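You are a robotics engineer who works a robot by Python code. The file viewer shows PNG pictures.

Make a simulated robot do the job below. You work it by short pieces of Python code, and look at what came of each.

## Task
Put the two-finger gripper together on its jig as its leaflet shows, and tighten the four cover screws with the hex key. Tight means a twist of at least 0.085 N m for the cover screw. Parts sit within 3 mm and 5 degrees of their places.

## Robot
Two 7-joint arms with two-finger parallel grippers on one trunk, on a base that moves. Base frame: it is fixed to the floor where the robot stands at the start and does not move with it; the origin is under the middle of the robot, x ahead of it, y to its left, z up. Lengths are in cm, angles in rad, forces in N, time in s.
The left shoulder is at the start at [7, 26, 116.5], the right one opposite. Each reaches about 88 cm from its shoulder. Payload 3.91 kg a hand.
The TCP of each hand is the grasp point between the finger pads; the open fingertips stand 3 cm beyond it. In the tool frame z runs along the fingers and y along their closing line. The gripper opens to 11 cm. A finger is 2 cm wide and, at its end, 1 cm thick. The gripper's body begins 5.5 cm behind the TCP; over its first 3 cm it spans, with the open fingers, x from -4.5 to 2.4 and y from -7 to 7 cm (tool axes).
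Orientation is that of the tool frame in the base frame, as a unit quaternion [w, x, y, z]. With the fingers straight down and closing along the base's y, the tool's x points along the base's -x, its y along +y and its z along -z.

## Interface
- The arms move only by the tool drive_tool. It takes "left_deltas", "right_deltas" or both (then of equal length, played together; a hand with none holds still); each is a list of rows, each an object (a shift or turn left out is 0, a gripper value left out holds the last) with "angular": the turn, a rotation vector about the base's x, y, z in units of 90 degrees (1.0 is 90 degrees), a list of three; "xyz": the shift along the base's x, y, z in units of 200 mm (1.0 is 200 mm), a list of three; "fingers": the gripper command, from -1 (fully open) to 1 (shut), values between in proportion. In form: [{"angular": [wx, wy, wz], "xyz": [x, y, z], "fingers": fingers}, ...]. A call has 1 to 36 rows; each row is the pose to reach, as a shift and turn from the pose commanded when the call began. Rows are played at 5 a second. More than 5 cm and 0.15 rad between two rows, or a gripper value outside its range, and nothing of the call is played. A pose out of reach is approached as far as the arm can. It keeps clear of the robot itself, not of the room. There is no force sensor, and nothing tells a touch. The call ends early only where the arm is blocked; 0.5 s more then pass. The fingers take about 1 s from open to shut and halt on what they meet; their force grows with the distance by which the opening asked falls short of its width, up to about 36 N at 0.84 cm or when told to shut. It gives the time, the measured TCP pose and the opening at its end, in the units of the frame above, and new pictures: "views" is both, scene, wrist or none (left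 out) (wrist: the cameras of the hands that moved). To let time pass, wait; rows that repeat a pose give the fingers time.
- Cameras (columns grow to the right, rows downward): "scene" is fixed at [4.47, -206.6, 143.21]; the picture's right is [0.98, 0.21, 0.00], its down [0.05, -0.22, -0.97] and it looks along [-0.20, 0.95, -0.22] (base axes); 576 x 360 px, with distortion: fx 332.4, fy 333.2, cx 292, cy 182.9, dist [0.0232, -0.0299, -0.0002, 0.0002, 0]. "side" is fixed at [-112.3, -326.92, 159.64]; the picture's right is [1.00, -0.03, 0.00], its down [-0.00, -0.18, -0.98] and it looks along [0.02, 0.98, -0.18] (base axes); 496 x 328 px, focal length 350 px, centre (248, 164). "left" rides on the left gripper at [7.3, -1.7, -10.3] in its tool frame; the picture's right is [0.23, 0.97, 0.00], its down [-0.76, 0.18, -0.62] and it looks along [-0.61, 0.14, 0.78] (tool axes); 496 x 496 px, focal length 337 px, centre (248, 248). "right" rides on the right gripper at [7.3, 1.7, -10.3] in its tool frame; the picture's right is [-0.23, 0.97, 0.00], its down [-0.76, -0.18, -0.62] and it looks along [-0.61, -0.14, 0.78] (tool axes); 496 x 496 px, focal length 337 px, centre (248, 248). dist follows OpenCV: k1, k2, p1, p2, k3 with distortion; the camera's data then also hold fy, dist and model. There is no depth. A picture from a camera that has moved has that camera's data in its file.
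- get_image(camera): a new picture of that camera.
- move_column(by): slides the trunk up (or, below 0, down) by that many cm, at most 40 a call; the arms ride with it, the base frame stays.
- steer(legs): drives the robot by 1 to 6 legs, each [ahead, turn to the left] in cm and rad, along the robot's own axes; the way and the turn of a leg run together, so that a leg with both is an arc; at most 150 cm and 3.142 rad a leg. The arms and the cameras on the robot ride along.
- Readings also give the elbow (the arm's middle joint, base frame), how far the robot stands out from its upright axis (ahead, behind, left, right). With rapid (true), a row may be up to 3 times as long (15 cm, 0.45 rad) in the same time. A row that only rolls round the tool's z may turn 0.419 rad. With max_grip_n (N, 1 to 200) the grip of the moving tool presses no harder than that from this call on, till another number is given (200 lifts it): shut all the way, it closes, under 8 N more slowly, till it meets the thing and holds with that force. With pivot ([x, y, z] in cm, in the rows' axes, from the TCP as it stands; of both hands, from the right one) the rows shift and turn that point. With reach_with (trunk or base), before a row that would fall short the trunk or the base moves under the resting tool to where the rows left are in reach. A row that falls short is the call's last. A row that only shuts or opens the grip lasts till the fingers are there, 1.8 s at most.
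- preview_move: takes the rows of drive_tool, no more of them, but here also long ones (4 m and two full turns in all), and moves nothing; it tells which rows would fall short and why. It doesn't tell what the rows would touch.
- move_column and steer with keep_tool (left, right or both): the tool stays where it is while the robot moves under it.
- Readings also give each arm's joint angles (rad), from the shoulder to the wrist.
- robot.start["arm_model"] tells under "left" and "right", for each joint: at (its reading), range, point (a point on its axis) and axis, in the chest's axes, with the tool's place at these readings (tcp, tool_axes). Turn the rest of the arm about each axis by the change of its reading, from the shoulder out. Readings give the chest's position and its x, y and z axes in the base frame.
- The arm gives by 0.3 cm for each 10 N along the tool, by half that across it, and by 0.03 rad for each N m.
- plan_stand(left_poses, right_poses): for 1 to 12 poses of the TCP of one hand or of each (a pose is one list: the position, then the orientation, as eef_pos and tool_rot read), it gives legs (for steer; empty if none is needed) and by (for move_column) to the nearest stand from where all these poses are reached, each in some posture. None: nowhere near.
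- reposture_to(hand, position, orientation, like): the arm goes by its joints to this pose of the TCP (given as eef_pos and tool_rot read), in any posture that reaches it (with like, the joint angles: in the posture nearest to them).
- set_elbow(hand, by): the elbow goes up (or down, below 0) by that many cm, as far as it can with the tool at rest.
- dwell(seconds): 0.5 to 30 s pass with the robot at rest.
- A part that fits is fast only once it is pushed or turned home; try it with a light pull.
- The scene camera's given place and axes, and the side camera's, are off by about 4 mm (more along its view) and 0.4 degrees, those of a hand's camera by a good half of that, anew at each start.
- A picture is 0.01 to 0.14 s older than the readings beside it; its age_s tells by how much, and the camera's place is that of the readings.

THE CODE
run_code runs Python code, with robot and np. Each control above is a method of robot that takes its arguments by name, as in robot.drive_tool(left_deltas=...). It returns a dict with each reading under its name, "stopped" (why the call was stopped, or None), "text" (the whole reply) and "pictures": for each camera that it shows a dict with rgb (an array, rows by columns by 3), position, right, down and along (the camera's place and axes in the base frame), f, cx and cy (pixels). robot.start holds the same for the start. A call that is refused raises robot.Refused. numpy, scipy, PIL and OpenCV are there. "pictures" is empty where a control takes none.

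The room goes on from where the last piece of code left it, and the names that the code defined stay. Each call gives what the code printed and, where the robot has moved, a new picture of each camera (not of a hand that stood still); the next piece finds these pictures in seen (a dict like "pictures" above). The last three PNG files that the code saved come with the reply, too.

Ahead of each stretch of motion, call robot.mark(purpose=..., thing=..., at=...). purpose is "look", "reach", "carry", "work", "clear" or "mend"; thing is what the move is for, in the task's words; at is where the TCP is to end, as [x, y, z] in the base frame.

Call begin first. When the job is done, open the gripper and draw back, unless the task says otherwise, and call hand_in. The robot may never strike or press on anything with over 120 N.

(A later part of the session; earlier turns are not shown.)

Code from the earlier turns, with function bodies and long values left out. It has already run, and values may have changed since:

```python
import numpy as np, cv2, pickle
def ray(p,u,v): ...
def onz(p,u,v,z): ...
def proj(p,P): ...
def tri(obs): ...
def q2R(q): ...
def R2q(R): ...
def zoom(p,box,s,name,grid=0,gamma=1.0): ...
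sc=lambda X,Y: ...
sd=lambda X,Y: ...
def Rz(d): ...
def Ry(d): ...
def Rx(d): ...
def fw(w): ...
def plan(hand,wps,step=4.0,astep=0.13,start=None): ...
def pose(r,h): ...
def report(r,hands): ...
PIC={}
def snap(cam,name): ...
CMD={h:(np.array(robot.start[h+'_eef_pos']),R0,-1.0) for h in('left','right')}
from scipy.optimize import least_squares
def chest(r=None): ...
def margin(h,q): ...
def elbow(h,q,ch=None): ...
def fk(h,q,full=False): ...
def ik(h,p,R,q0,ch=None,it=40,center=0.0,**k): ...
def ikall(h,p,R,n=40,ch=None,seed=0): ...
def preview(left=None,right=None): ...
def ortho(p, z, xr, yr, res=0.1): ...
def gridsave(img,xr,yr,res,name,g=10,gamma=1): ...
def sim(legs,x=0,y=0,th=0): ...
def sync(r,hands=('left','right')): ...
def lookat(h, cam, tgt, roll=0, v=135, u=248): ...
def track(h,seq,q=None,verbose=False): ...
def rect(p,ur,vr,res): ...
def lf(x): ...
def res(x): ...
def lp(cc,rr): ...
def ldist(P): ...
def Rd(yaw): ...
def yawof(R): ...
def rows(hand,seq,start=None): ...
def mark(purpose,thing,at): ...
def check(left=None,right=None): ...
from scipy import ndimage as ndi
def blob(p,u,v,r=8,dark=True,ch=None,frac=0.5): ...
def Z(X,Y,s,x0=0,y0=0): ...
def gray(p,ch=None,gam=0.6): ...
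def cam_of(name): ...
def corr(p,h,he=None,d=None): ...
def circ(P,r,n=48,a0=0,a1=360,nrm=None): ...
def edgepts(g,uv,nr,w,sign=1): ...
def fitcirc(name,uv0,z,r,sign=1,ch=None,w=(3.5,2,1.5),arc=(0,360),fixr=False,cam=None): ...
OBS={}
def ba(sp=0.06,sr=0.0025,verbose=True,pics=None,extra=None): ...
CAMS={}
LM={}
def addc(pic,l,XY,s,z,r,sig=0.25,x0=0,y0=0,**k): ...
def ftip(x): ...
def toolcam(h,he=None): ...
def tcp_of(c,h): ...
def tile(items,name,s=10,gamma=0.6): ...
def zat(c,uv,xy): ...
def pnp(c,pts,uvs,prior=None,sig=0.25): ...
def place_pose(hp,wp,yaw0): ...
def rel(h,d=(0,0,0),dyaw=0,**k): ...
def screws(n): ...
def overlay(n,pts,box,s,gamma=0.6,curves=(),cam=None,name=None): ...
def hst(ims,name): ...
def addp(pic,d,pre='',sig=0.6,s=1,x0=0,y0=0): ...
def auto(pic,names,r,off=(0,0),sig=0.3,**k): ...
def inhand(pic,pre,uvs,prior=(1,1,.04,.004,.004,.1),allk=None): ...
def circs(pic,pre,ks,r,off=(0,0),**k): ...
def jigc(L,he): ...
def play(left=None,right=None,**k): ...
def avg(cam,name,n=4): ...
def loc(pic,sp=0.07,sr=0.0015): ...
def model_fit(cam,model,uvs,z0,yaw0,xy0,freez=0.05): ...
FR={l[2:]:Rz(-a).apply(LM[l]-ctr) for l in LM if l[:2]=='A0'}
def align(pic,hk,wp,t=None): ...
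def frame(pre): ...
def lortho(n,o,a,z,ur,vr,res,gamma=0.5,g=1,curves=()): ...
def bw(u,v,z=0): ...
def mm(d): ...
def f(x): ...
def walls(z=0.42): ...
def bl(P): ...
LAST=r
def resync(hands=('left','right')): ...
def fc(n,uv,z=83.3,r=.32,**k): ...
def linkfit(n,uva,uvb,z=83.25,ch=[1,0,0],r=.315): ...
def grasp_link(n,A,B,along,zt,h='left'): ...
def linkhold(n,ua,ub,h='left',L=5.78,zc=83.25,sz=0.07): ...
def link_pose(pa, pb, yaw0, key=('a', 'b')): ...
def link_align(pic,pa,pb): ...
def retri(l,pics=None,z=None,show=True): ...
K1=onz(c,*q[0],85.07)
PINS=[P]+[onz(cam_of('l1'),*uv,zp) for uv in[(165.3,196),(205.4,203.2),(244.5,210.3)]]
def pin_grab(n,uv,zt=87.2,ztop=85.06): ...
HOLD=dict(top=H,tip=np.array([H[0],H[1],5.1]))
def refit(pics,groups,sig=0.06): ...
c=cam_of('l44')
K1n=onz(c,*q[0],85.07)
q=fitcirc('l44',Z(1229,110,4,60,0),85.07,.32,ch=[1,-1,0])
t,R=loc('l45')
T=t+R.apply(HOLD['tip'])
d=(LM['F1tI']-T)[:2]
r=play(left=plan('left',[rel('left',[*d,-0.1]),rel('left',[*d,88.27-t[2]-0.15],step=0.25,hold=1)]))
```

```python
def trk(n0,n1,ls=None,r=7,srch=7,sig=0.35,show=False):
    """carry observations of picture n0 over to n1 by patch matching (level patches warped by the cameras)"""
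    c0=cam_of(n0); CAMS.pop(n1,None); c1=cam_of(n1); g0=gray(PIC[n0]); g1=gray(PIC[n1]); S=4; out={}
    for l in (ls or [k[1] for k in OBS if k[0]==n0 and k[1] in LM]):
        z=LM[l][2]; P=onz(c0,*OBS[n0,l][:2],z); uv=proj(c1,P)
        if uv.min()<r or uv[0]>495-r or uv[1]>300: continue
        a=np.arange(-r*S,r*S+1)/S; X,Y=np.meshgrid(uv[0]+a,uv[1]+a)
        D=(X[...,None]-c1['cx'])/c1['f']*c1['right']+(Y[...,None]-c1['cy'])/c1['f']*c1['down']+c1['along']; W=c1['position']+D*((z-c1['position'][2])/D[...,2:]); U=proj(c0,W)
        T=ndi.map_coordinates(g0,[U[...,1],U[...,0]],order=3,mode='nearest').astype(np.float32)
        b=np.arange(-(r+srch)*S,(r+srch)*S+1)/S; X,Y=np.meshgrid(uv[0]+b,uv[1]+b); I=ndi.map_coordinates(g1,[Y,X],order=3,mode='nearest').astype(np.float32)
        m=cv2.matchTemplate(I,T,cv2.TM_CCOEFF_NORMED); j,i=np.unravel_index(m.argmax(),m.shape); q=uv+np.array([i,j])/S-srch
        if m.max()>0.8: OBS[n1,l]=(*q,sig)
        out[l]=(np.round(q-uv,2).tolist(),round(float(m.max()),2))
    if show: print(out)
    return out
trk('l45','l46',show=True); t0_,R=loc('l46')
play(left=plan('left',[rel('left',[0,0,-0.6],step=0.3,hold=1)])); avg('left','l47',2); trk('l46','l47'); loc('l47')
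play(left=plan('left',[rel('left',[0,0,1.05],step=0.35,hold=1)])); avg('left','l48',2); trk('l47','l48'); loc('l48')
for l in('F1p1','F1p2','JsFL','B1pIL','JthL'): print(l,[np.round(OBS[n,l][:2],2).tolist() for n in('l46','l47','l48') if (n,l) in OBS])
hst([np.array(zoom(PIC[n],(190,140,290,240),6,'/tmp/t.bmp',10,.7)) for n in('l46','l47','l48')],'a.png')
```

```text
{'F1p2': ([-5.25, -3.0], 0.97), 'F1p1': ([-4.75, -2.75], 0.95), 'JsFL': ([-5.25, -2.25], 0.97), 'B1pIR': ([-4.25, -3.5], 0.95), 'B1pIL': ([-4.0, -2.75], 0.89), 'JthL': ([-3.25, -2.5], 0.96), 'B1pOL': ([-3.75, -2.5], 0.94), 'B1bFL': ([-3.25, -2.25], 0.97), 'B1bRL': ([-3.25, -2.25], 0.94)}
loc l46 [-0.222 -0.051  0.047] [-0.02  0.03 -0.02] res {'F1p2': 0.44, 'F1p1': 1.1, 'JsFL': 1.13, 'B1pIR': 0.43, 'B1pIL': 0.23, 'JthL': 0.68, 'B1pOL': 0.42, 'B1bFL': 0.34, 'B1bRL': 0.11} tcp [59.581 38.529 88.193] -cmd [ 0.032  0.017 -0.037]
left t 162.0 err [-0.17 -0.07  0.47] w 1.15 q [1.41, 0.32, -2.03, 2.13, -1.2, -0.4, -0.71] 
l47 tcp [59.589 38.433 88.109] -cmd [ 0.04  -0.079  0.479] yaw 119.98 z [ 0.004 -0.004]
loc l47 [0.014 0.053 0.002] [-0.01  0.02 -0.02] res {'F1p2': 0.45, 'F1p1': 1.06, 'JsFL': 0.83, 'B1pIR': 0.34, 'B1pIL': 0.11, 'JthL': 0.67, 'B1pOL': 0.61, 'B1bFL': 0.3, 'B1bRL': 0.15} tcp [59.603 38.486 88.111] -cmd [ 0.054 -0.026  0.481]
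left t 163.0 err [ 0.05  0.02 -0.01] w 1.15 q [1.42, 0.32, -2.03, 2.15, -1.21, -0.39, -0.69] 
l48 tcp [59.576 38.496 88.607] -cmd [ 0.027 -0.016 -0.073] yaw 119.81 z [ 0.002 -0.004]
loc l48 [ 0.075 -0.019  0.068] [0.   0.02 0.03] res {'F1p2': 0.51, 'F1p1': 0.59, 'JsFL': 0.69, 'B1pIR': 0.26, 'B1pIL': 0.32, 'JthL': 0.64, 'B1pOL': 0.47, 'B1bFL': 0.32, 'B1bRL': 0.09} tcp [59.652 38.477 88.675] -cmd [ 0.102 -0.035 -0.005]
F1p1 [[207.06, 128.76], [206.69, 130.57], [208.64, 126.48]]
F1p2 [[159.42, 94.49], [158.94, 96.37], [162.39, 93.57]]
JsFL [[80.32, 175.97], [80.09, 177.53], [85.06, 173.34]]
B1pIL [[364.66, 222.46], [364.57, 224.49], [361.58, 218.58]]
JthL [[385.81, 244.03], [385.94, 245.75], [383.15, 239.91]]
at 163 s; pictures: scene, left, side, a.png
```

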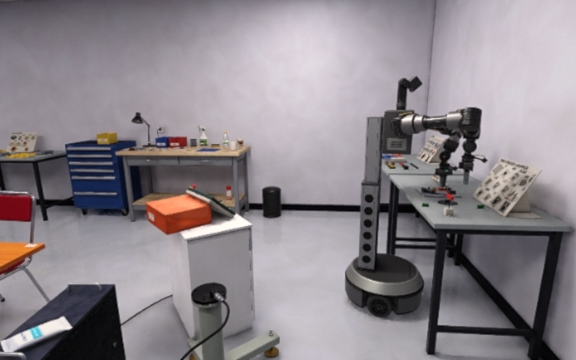

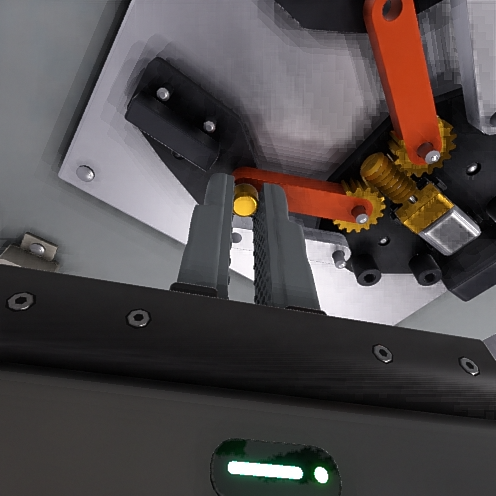

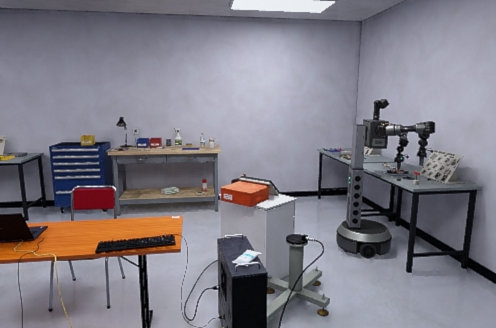

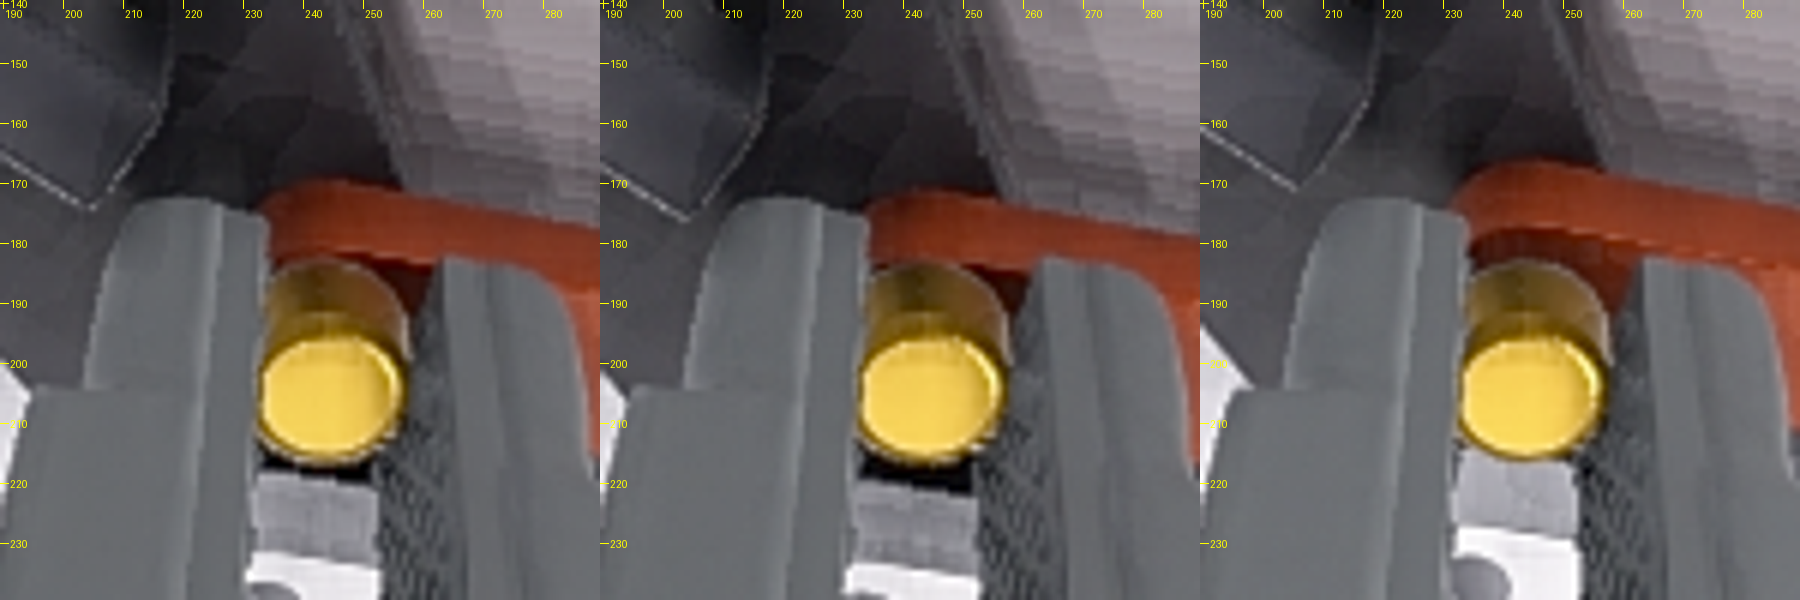

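```python
play(left=plan('left',[rel('left',[0,0,-0.55],step=0.3),rel('left',[0,0,-1.65],step=0.3,hold=2)])); avg('left','l49',2); trk('l47','l49'); loc('l49')
play(left=plan('left',[rel('left',[0,0,1.45],step=0.4,hold=1)])); avg('left','l50',2); trk('l48','l50'); loc('l50')
hst([np.array(zoom(PIC[n],(190,140,290,240),6,'/tmp/t.bmp',10,.7)) for n in('l47','l49','l50')],'a.png')
```

```text
left t 164.8 err [0.08 0.02 1.03] w 1.15 q [1.4, 0.33, -2.03, 2.13, -1.2, -0.4, -0.72] 
l49 tcp [59.737 38.499 88.058] -cmd [ 0.188 -0.013  1.028] yaw 119.95 z [ 0.002 -0.004]
loc l49 [-0.099 -0.033 -0.097] [-0.01  0.02 -0.03] res {'F1p2': 0.18, 'F1p1': 0.55, 'JsFL': 0.58, 'B1pIR': 0.18, 'B1pIL': 0.09, 'JthL': 0.49, 'B1pOL': 0.62, 'B1bFL': 0.13, 'B1bRL': 0.03} tcp [59.638 38.467 87.961] -cmd [ 0.089 -0.045  0.932]
left t 166.0 err [ 0.07  0.05 -0.01] w 1.15 q [1.42, 0.33, -2.02, 2.14, -1.21, -0.39, -0.7] 
l50 tcp [59.751 38.517 88.445] -cmd [ 0.202  0.005 -0.035] yaw 119.96 z [ 0.002 -0.003]
loc l50 [-0.106  0.028 -0.033] [-0.01  0.03 -0.06] res {'F1p2': 0.4, 'F1p1': 1.04, 'JsFL': 0.48, 'B1pIR': 0.65, 'B1pIL': 0.19, 'JthL': 0.8, 'B1pOL': 0.63, 'B1bFL': 0.17, 'B1bRL': 0.23} tcp [59.645 38.545 88.412] -cmd [ 0.095  0.033 -0.068]
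at 166 s; pictures: scene, side, a.png
```

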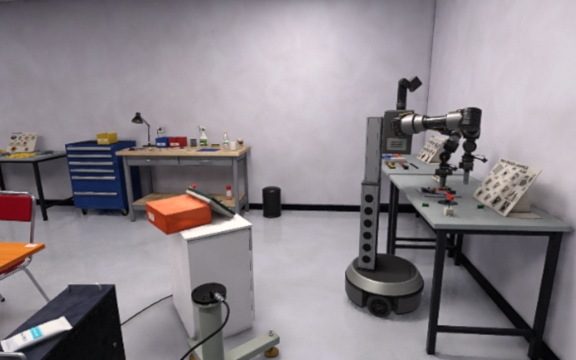

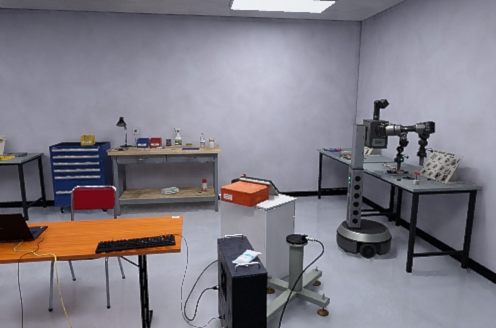

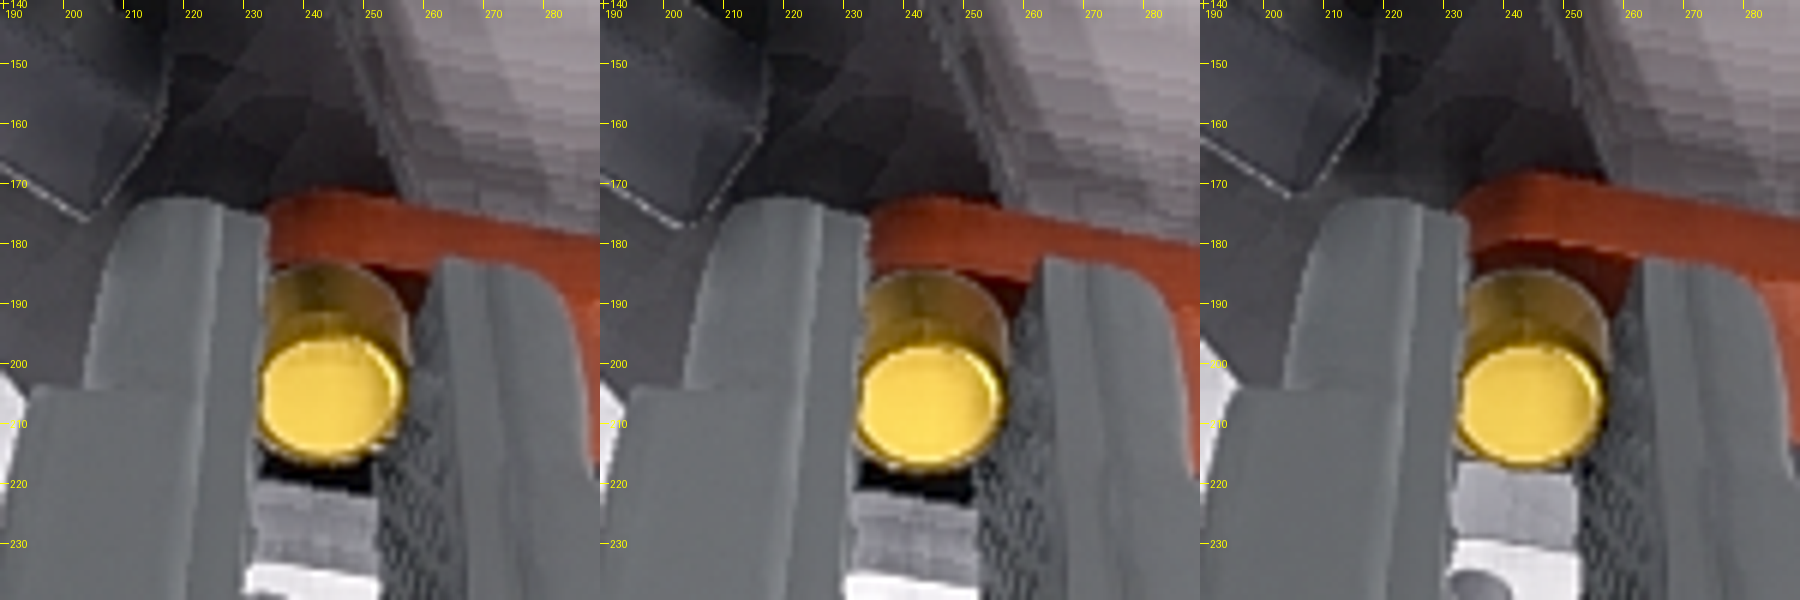

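```python
play(left=plan('left',[rel('left',[0,0,-0.45],step=0.3)]))
mark('clear','joint pin',[60,42,92])
play(left=plan('left',[dict(w=1.6,hold=1),rel('left',[0,0,2],step=1.0,hold=0),dict(p=[60,42.5,93],w=2.6)])); avg('left','l51')
P=PINS[1]
mark('reach','joint pin',[P[0],P[1],87.2])
play(left=plan('left',[dict(p=[P[0]-.3,P[1]-5,92.5],step=4.6),dict(p=[P[0],P[1],89.6],step=2.5)])); avg('left','l52')
hst([overlay('l51',{l:LM[l] for l in LM if l[:2] in('Jt','B1','Js','A1','F1')},(130,0,430,220),4,gamma=.55),overlay('l52',[P],(200,130,300,230),5,gamma=.9)],'a.png')
```

```text
left t 166.7 err [-0.01 -0.06 -0.07] w 1.15 q [1.42, 0.32, -2.04, 2.14, -1.19, -0.4, -0.7] 
left t 168.7 err [-0.06  0.02 -0.24] w 2.56 q [1.53, 0.44, -2.01, 2.3, -1.24, -0.33, -0.68] 
l51 tcp [59.941 42.399 92.821] -cmd [-0.059 -0.101 -0.179] yaw 119.87 z [ 0.002 -0.007]
left t 171.1 err [-0.11 -0.12 -0.03] w 2.56 q [1.5, 1.35, -2.07, 1.98, -1.04, -0.23, -1.91] 
l52 tcp [62.922 73.641 89.511] -cmd [ 0.029 -0.046 -0.089] yaw 119.94 z [-0.    -0.005]
at 171 s; pictures: scene, left, side, a.png
```

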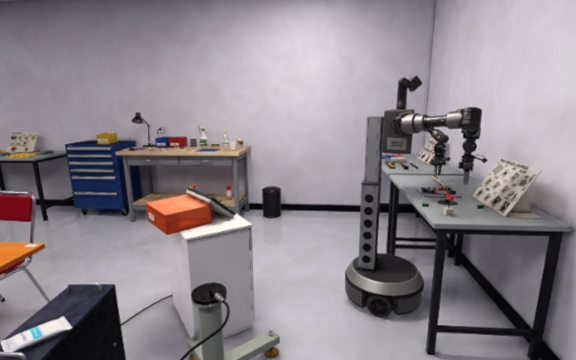

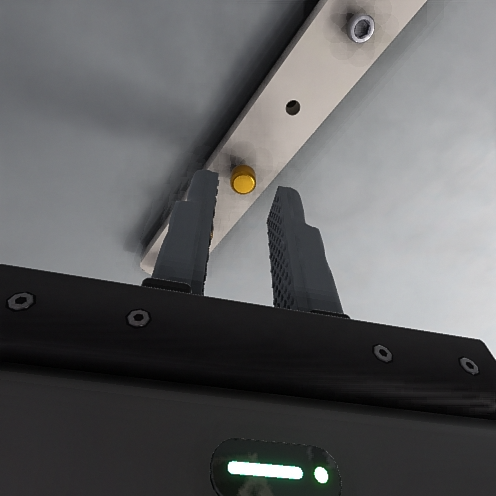

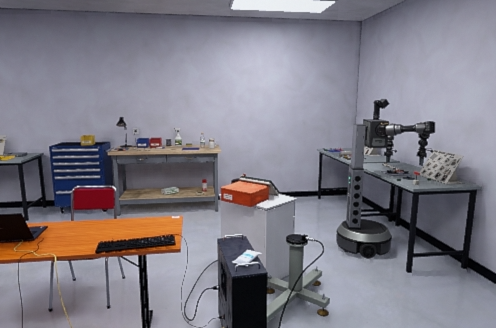

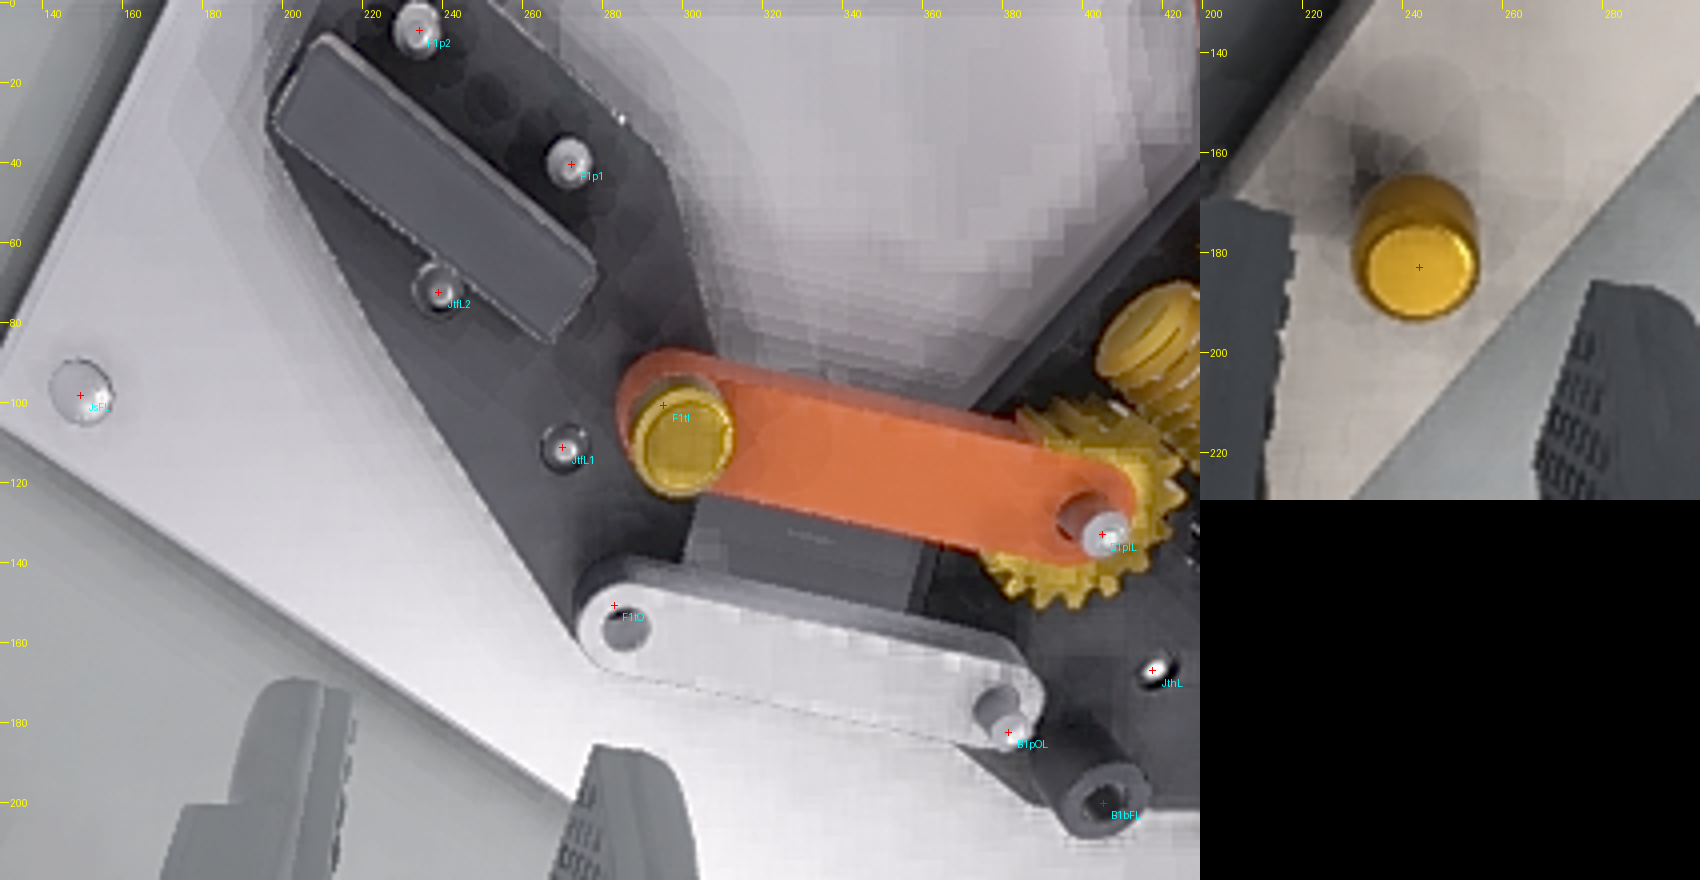

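```python
addp('l51',{'F1p2':(417,31),'F1p1':(569,163),'JsFL':(81,392),'JtfL2':(441,293),'JtfL1':(565,449),'B1pIL':(1105,535),'JthL':(1155,671),'B1pOL':(1012,733),'B1bFL':(1106,801)},'',0.35,4,130,0); refit(['l51'],['B1','F1'],0.03)
c=cam_of('l51'); q=fitcirc('l51',Z(626,628,4,130,0),85.07,.32); K3=onz(c,*q[0],85.07); print(q,K3,K3-LM['F1tO'])
print('pin1 top z',zat(c,Z(686,446,4,130,0),LM['F1tI']),onz(c,*Z(686,446,4,130,0),85.95)-LM['F1tI'])
def pin_hold(n,ztool):
    tc=toolcam(n[0]=='l' and 'left' or 'right'); cc=dict(tc); cc['rgb']=None
    q=fitcirc(n,(244.2,205.6),ztool,.5,sign=-1,ch=[.5,.5,0],cam=tc); H=onz(tc,*q[0],ztool); print('head',q,H); return dict(top=H,tip=np.array([H[0]-.01,H[1]-.05,ztool+2.8]))
P=pin_grab('l52',(243.5,183.5),zt=87.2); avg('left','l53')
zt=np.mean([tcp_of(cam_of('l53'),'left')[0][2],LAST['left_eef_pos'][2],87.2])-85.06; print(zt)
HOLD=pin_hold('l53',zt)
xy=(K3-Rd(120).apply(HOLD['tip']))[:2]
mark('carry','joint pin',[*xy,88.1])
play(left=plan('left',[rel('left',[0,0,2.2],step=0.75),dict(p=[62.4,70,92.3],step=4),dict(p=[xy[0]+.4,xy[1]+3,92.2],step=4.6),dict(p=[*xy,85.07+HOLD['tip'][2]+0.55],step=2)])); avg('left','l54')
hst([overlay('l54',{l:LM[l] for l in LM if l[:2] in('Jt','B1','Js','A1','F1')},(40,20,420,260),3,gamma=.55),np.array(zoom(PIC['l54'],(210,150,280,230),9,'/tmp/t.bmp',10,.8))],'a.png')
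```

```text
{'B1': [0.002, -0.012, 0.162], 'F1': [0.031, 0.021, 0.296]}
loc l51 [ 0.021  0.021 -0.015] [ 0. -0.  0.] res {'F1p2': 0.05, 'F1p1': 0.27, 'JsFL': 0.69, 'JtfL2': 0.35, 'JtfL1': 0.33, 'B1pIL': 0.12, 'JthL': 0.15, 'B1pOL': 0.19, 'B1bFL': 0.45} tcp [59.962 42.42  92.806] -cmd [-0.038 -0.08  -0.194]
(array([286.093, 157.009]), np.float64(0.3401359188081623), 0.10523170402862704, 48) [58.125 40.819 85.07 ] [ 0.041 -0.106  1.19 ]
pin1 top z 85.90059444629202 [-0.001 -0.055  2.07 ]
(array([243.514, 183.487]), np.float64(0.5102457229074002), 0.27146621696726436, 48) [62.868 73.7   85.06 ] move [-0.054  0.058 -2.311]
left t 172.7 err [ 0.    0.04 -0.11] w 1.16 q [1.43, 1.32, -2.09, 1.94, -0.96, -0.25, -1.94] 
l53 tcp [62.922 73.745 87.243] -cmd [ 0.083 -0.001 -0.046] yaw 119.97 z [ 0.    -0.005]
2.14767850420192
head (array([244.056, 206.92 ]), np.float64(0.49636271195471204), 0.24159730562840462, 48) [-0.034  0.029  2.148]
left t 176.0 err [-0.03  0.01 -0.03] w 1.16 q [1.47, 0.36, -2.04, 2.28, -1.23, -0.4, -0.62] 
l54 tcp [58.321 40.769 90.471] -cmd [ 0.191 -0.002 -0.097] yaw 119.93 z [ 0.002 -0.004]
at 176 s; pictures: scene, left, side, a.png
```

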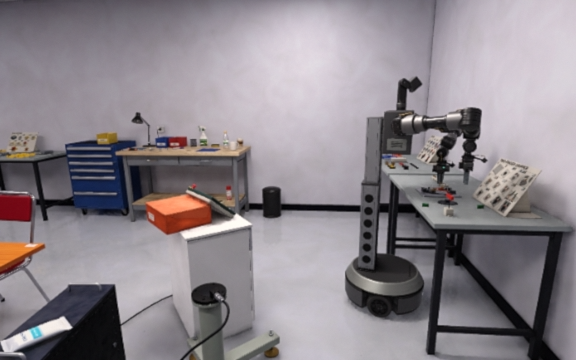

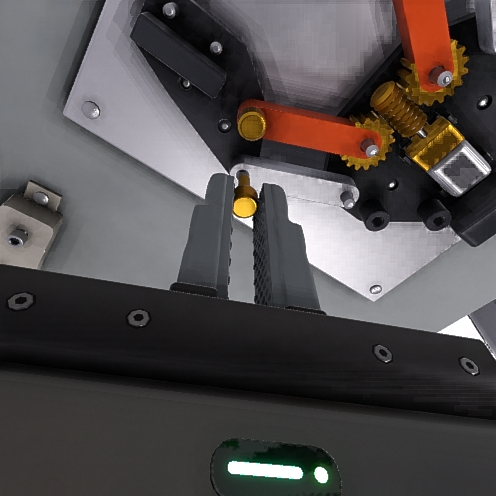

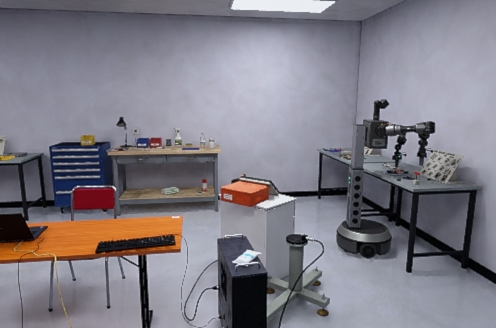

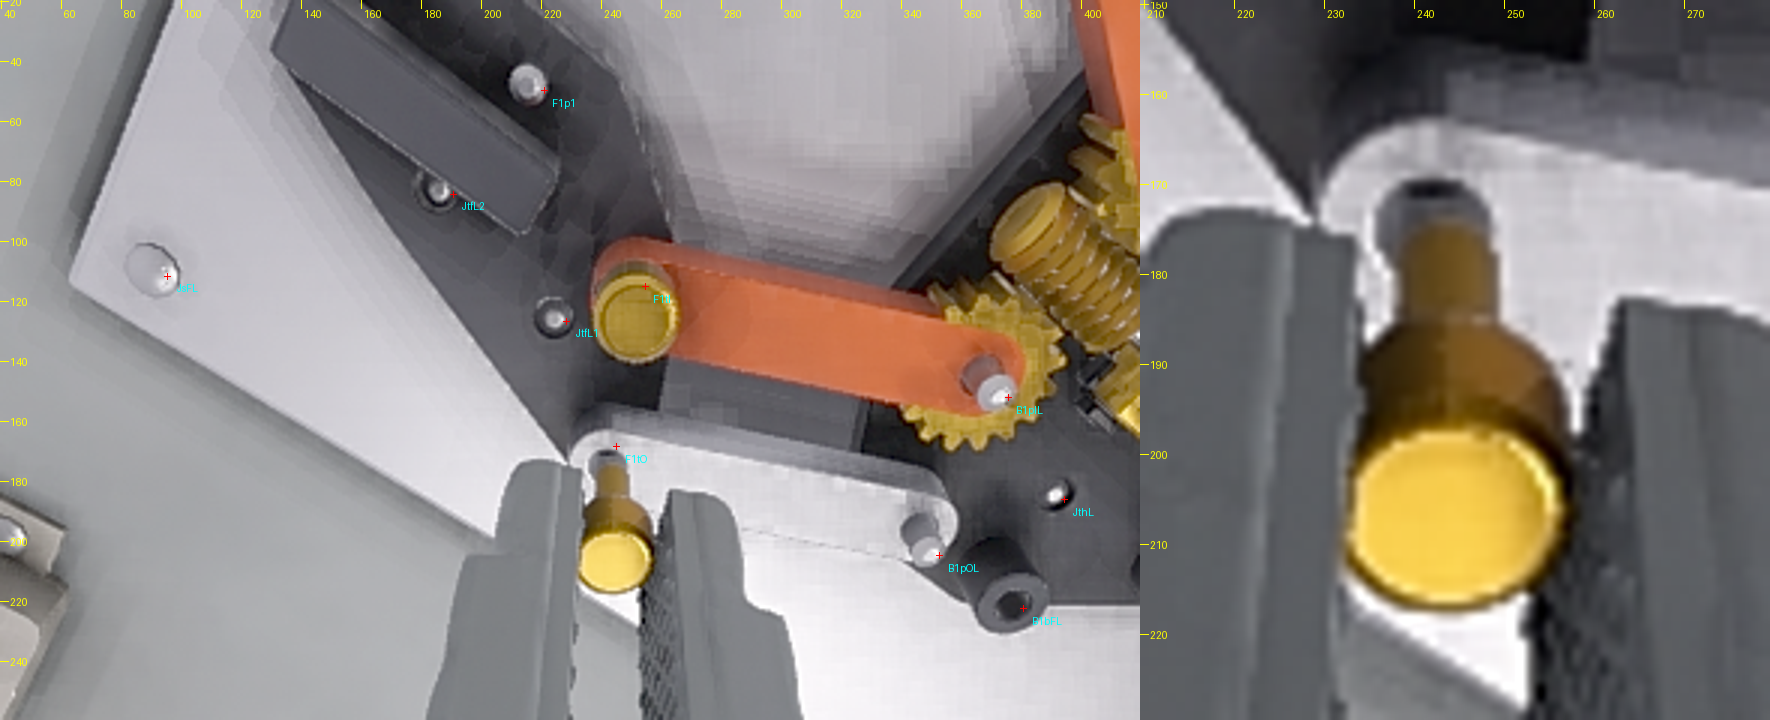

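```python
def tip_y(u,v=180,h='left'):
    tc=toolcam(h); z=zat(tc,(u,v),HOLD['top']); P=onz(tc,u,v,z); HOLD['tip'][1]=P[1]; print('tip y',P)
def pin_insert(n,K,F,zseat):
    t,R=tcp_of(cam_of(n),'left'); T=t+R.apply(HOLD['tip']); d=(K-T)[:2]; d2=(F-K)[:2]; print('tip',T,'shift',d,'then',d2)
    r=play(left=plan('left',[rel('left',[*d,-0.2]),rel('left',[*d,84.3-T[2]],step=0.3)]))
    if (pose(r,'left')[0]-CMD['left'][0])[2]>0.25: return False
    mark('work','joint pin',[F[0],F[1],zseat])
    r=play(left=plan('left',[rel('left',[*d2,-0.1],hold=1),rel('left',[*d2,zseat-(t[2]+84.3-T[2])-0.25],step=0.25,hold=1)]))
    return True
trk('l51','l54'); loc('l54'); tip_y(243.8)
c=cam_of('l54'); q=fitcirc('l54',(242.1,175.5),85.07,.32,arc=(220,380),fixr=True); print(q,onz(c,*q[0],85.07),K3)
pin_insert('l54',K3,LM['F1tO'],85.9+HOLD['top'][2]); avg('left','l55'); trk('l54','l55'); loc('l55')
hst([overlay('l55',{l:LM[l] for l in LM if l[:2] in('Jt','B1','Js','A1','F1')},(40,20,420,260),3,gamma=.55),np.array(zoom(PIC['l55'],(210,150,280,230),9,'/tmp/t.bmp',10,.8))],'a.png')
```

```text
loc l54 [-0.197 -0.086 -0.018] [-0.01  0.01 -0.02] res {'F1p2': 0.23, 'F1p1': 0.34, 'JsFL': 0.48, 'JtfL2': 0.47, 'JtfL1': 0.44, 'B1pIL': 0.21, 'JthL': 0.1, 'B1pOL': 0.95, 'B1bFL': 0.27} tcp [58.124 40.684 90.453] -cmd [-0.006 -0.087 -0.114]
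tip y [-0.04   0.005  4.711]
(array([242.029, 175.567]), np.float64(0.35324697039504266), 0.1004073092740255, 48) [58.116 40.826 85.07 ] [58.125 40.819 85.07 ]
tip [58.104 40.7   85.506] shift [0.021 0.119] then [-0.041  0.106]
left t 177.3 err [ 0.08  0.08 -0.09] w 1.16 q [1.44, 0.37, -2.05, 2.25, -1.22, -0.42, -0.65] 
left t 179.2 err [-0.04  0.07  0.12] w 1.16 q [1.4, 0.38, -2.06, 2.22, -1.21, -0.45, -0.69] 
l55 tcp [58.166 41.112 87.975] -cmd [0.057 0.116 0.063] yaw 119.91 z [-0.    -0.005]
loc l55 [-0.066 -0.138  0.008] [-0.   -0.    0.01] res {'F1p1': 0.21, 'JsFL': 0.68, 'JtfL2': 0.61, 'JtfL1': 0.62, 'B1pIL': 0.23, 'JthL': 0.23, 'B1bFL': 0.1} tcp [58.1   40.974 87.983] -cmd [-0.009 -0.023  0.071]
at 179 s; pictures: scene, left, side, a.png
```

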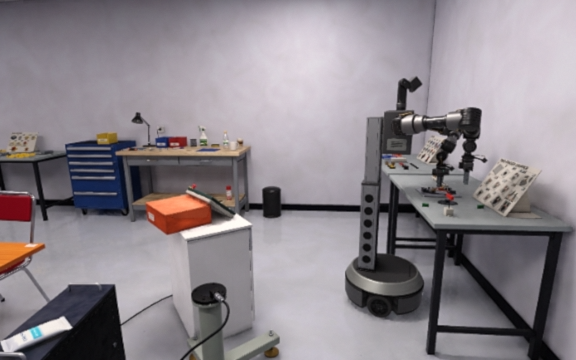

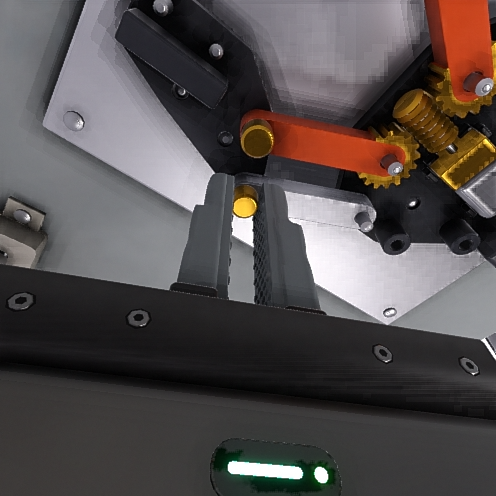

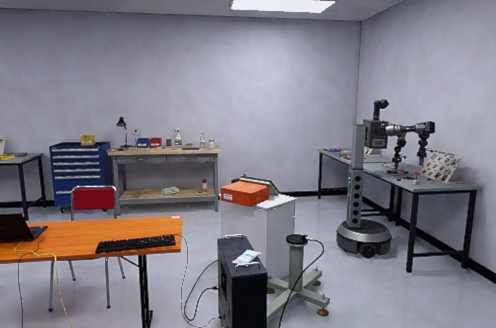

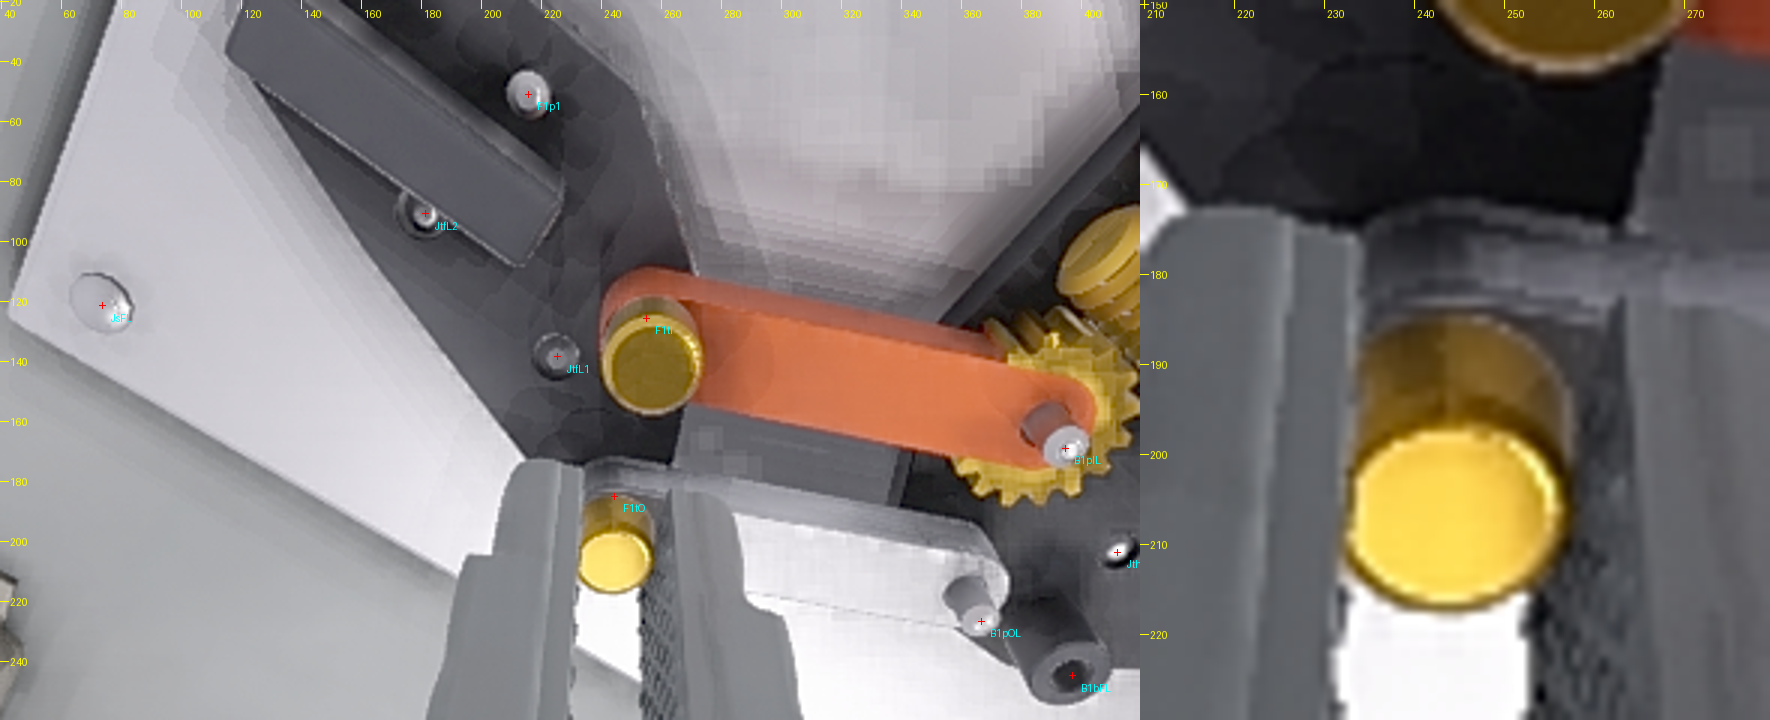

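```python
mark('clear','joint pin',[59,44,92])
play(left=plan('left',[rel('left',[0,0,0.1]),dict(w=1.65,hold=1),rel('left',[0,0,2.1],step=1.0),dict(p=[59,45,92.5],w=2.6,R=Rd(112))]))
P=PINS[2]
mark('reach','joint pin',[P[0],P[1],87.2])
play(left=plan('left',[dict(p=[P[0]-.3,P[1]-5,92.5],R=Rd(76),step=4.6),dict(p=[P[0],P[1],89.6],R=Rd(72),step=2.5)])); avg('left','l56')
P=pin_grab('l56',proj(cam_of('l56'),P),zt=87.2); avg('left','l57')
zt=np.mean([tcp_of(cam_of('l57'),'left')[0][2],LAST['left_eef_pos'][2],87.2])-85.06; print(zt)
HOLD=pin_hold('l57',zt); assert 1.05<LAST['left_gripper_width']<1.25 and abs(HOLD['top'][0])<.3
xy=(LM['K2b']-Rd(72).apply(HOLD['tip']))[:2]
mark('carry','joint pin',[*xy,88.1])
play(left=plan('left',[rel('left',[0,0,2.2],step=0.75),dict(p=[62.2,74,92.5],step=4),dict(p=[xy[0]+.2,xy[1]+3,92.5],step=4.7),dict(p=[*xy,85.07+HOLD['tip'][2]+0.55],step=2)])); avg('left','l58')
hst([overlay('l58',{l:LM[l] for l in LM if l[:2] in('Jt','B1','Js','A1','F1')},(100,20,480,290),3,gamma=.55),np.array(zoom(PIC['l58'],(210,150,280,230),9,'/tmp/t.bmp',10,.8))],'a.png')
```

```text
left t 181.3 err [-0.05  0.03 -0.16] w 2.55 q [1.52, 0.51, -2.05, 2.35, -1.22, -0.38, -0.84] 
left t 183.9 err [ 0.05 -0.   -0.01] w 2.55 q [1.53, 1.43, -2.09, 1.92, -1.04, -0.18, -2.88] 
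l56 tcp [62.493 77.676 89.647] -cmd [0.097 0.025 0.047] yaw 72.08 z [-0.003 -0.004]
(array([246.428, 180.359]), np.float64(0.5461947079920595), 0.16463802844910058, 38) [62.35  77.664 85.06 ] move [-0.143 -0.012 -2.447]
left t 185.5 err [ 0.11  0.   -0.04] w 1.14 q [1.48, 1.39, -2.14, 1.87, -0.94, -0.2, -2.89] 
l57 tcp [62.4   77.682 86.981] -cmd [ 0.147  0.043 -0.171] yaw 72.10 z [-0.004 -0.004]
2.0370900153636313
head (array([243.367, 208.325]), np.float64(0.5320680589326112), 0.3390616102144642, 33) [-0.045  0.001  2.037]
left t 189.4 err [ 0.    0.02 -0.14] w 1.14 q [1.47, 0.11, -1.96, 1.98, -1.23, -0.25, -1.46] 
l58 tcp [60.617 29.793 90.441] -cmd [-0.028 -0.002 -0.016] yaw 72.18 z [-0.004 -0.004]
at 189 s; pictures: scene, left, side, a.png
```

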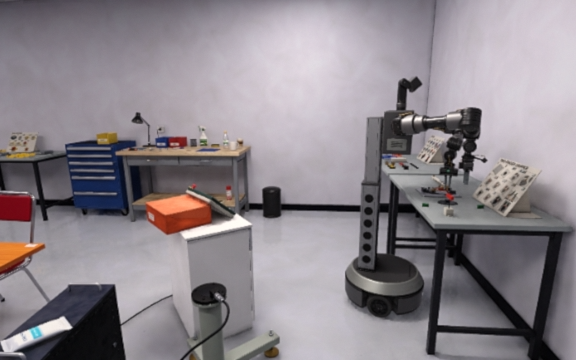

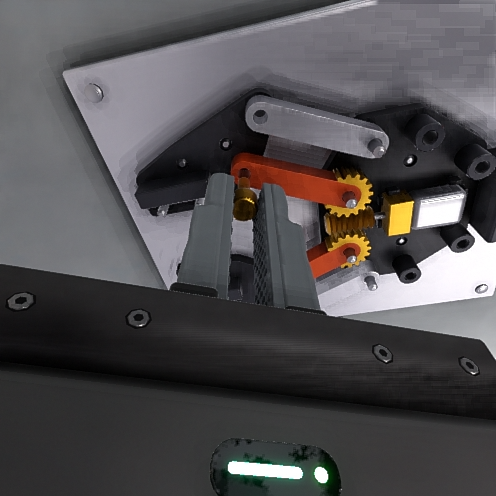

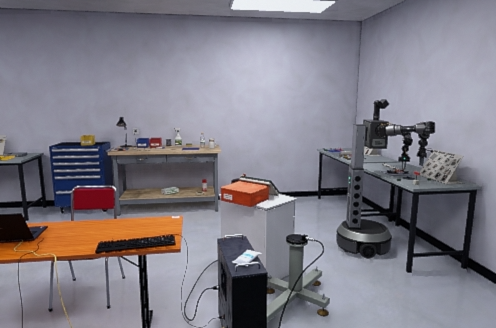

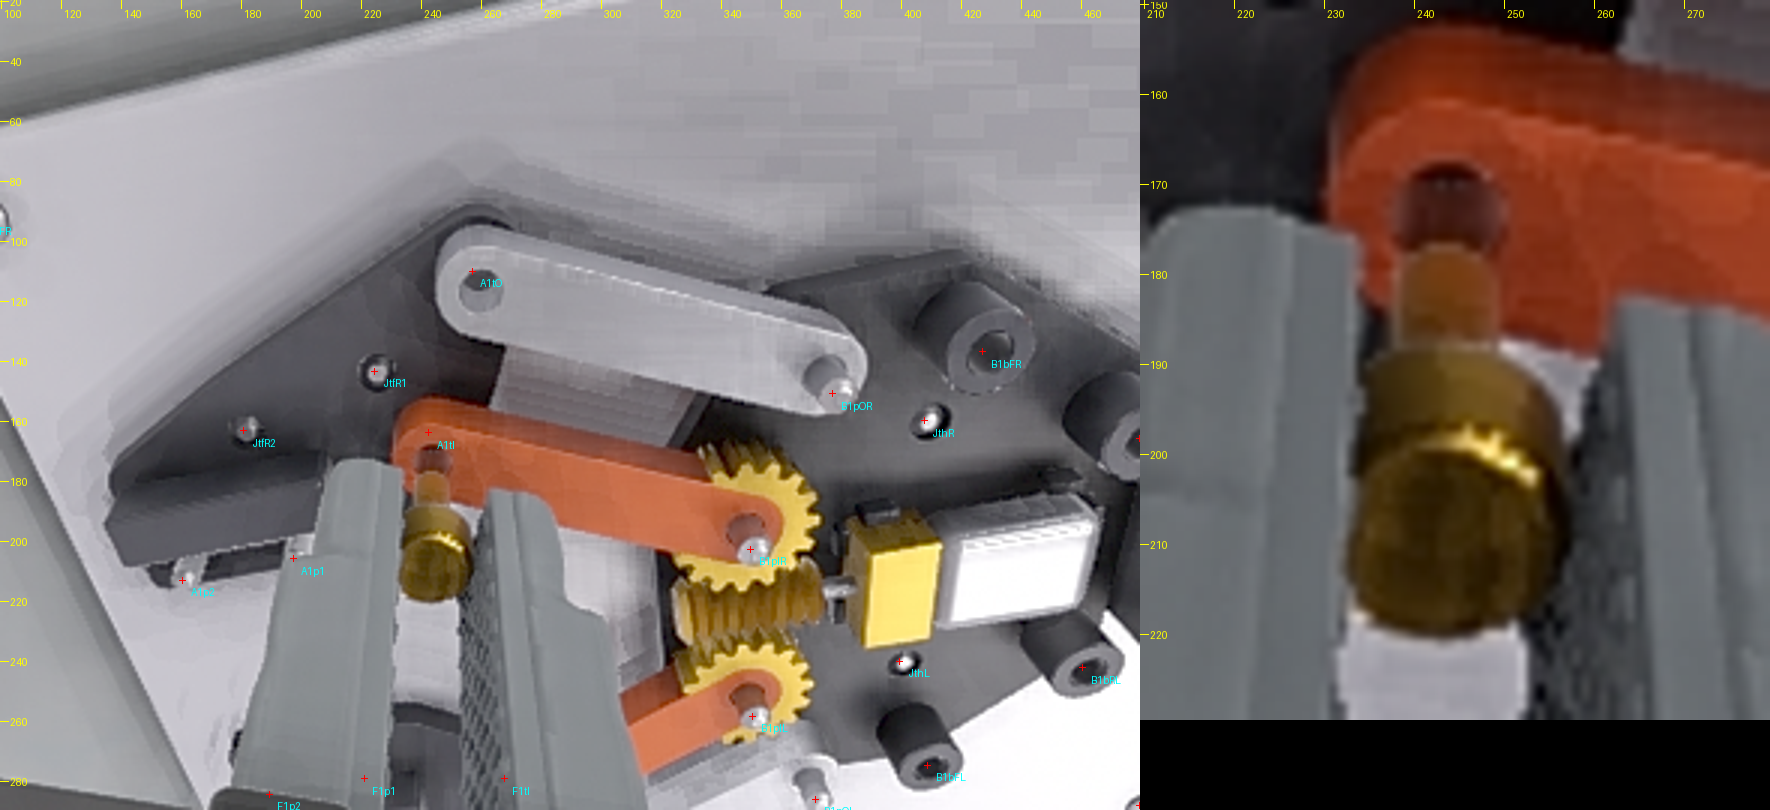

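```python
addp('l58',{'JtfR1':(377,372),'JtfR2':(246,430),'A1p2':(184,579),'B1pOR':(838,392),'B1pIR':(754,550),'B1pIL':(755,717),'JthR':(929,420),'JthL':(903,662),'B1bFR':(988,352),'B1bFL':(929,765),'B1bRL':(1088,670)},'',0.35,3,100,20); addp('l58',{'JsFR':(94,92.5)},'',0.8); refit(['l58'],['B1'],0.03)
def pin_hold2(ufar,vfar,ush,vtip,z):
    tc=toolcam('left'); H=onz(tc,ufar,vfar-10.7,z); e=(tc['position']-H)[:2]; e/=np.linalg.norm(e); T=onz(tc,ush,vtip,z+2.68); T[:2]-=e*.25; T[1]=onz(tc,ush,vtip+6,z+2.7)[1]; T[2]=z+2.8; print(H,T); return dict(top=H,tip=T)
HOLD=pin_hold2(243.9,220.3,243.7,176.6,2.05)
c=cam_of('l58'); q=fitcirc('l58',(243.7,173.4),85.07,.32,ch=[1,-1,0],arc=(160,340),fixr=True); K2=onz(c,*q[0],85.07); print(q,K2,LM['K2b'],LM['A1tI'])
q=fitcirc('l58',Z(481,290,3,100,20),85.07,.32); K4=onz(c,*q[0],85.07); print(q,K4,K4-LM['A1tO'])
# finger hole from the finger's shape and its well seen points
x,W=model_fit(cam_of('l35'),FR,{k:np.array(OBS['l35','A1'+k][:2]) for k in('p1','p2')},83.86,6.6,[64.5,30.7],0.01); print(W['tI'],W['tO'],LM['A1tO'])
```

```text
{'B1': [0.004, 0.007, -0.201]}
loc l58 [ 0.055  0.018 -0.057] [-0.   -0.02  0.01] res {'JtfR1': 0.36, 'JtfR2': 0.12, 'A1p2': 0.45, 'B1pOR': 0.4, 'B1pIR': 0.25, 'B1pIL': 0.16, 'JthR': 0.24, 'JthL': 0.09, 'B1bFR': 0.18, 'B1bFL': 0.54, 'B1bRL': 0.72, 'JsFR': 0.5} tcp [60.672 29.811 90.384] -cmd [ 0.027  0.016 -0.073]
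[-0.112  0.041  2.05 ] [-0.112  0.036  4.85 ]
(array([243.49 , 174.753]), np.float64(0.32003774701558557), 0.2593866934217368, 48) [60.682 29.839 85.07 ] [60.708 29.832 85.07 ] [60.687 29.776 83.878]
(array([259.936, 116.841]), np.float64(0.33391557318181375), 0.186370810933546, 46) [59.671 26.998 85.07 ] [-0.053 -0.022  1.19 ]
fit [64.562 30.623 83.86   8.025] worst px 0.14
[60.684 29.739 83.859] [59.755 26.94  83.859] [59.723 27.021 83.88 ]
at 189 s; pictures: none, as the robot has not moved
```

```python
pin_insert('l58',np.array([60.69,29.835,85.07]),LM['A1tI'],85.87+HOLD['top'][2]); avg('left','l59'); trk('l58','l59'); loc('l59')
hst([overlay('l59',{l:LM[l] for l in LM if l[:2] in('Jt','B1','Js','A1')},(130,80,430,260),3,gamma=.55),np.array(zoom(PIC['l59'],(210,160,280,230),7,'/tmp/t.bmp',10,.8))],'a.png')
```

```text
tip [60.655 29.911 85.534] shift [ 0.035 -0.076] then [-0.003 -0.059]
left t 190.6 err [ 0.11 -0.02 -0.04] w 1.14 q [1.44, 0.1, -1.98, 1.95, -1.22, -0.27, -1.49] 
left t 192.5 err [-0.08  0.05  0.17] w 1.14 q [1.42, 0.1, -1.99, 1.92, -1.21, -0.29, -1.52] 
l59 tcp [60.702 29.659 88.025] -cmd [ 0.025 -0.     0.282] yaw 72.10 z [-0.001 -0.002]
loc l59 [-0.033  0.055 -0.071] [-0.01 -0.04  0.03] res {'JtfR1': 0.35, 'A1p2': 1.49, 'B1pOR': 0.72, 'B1pIR': 0.32, 'B1pIL': 0.07, 'JthR': 0.08, 'B1bFR': 0.47, 'B1bRL': 0.63, 'JsFR': 0.38} tcp [60.669 29.714 87.954] -cmd [-0.008  0.055  0.211]
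at 193 s; pictures: scene, left, side, a.png
```

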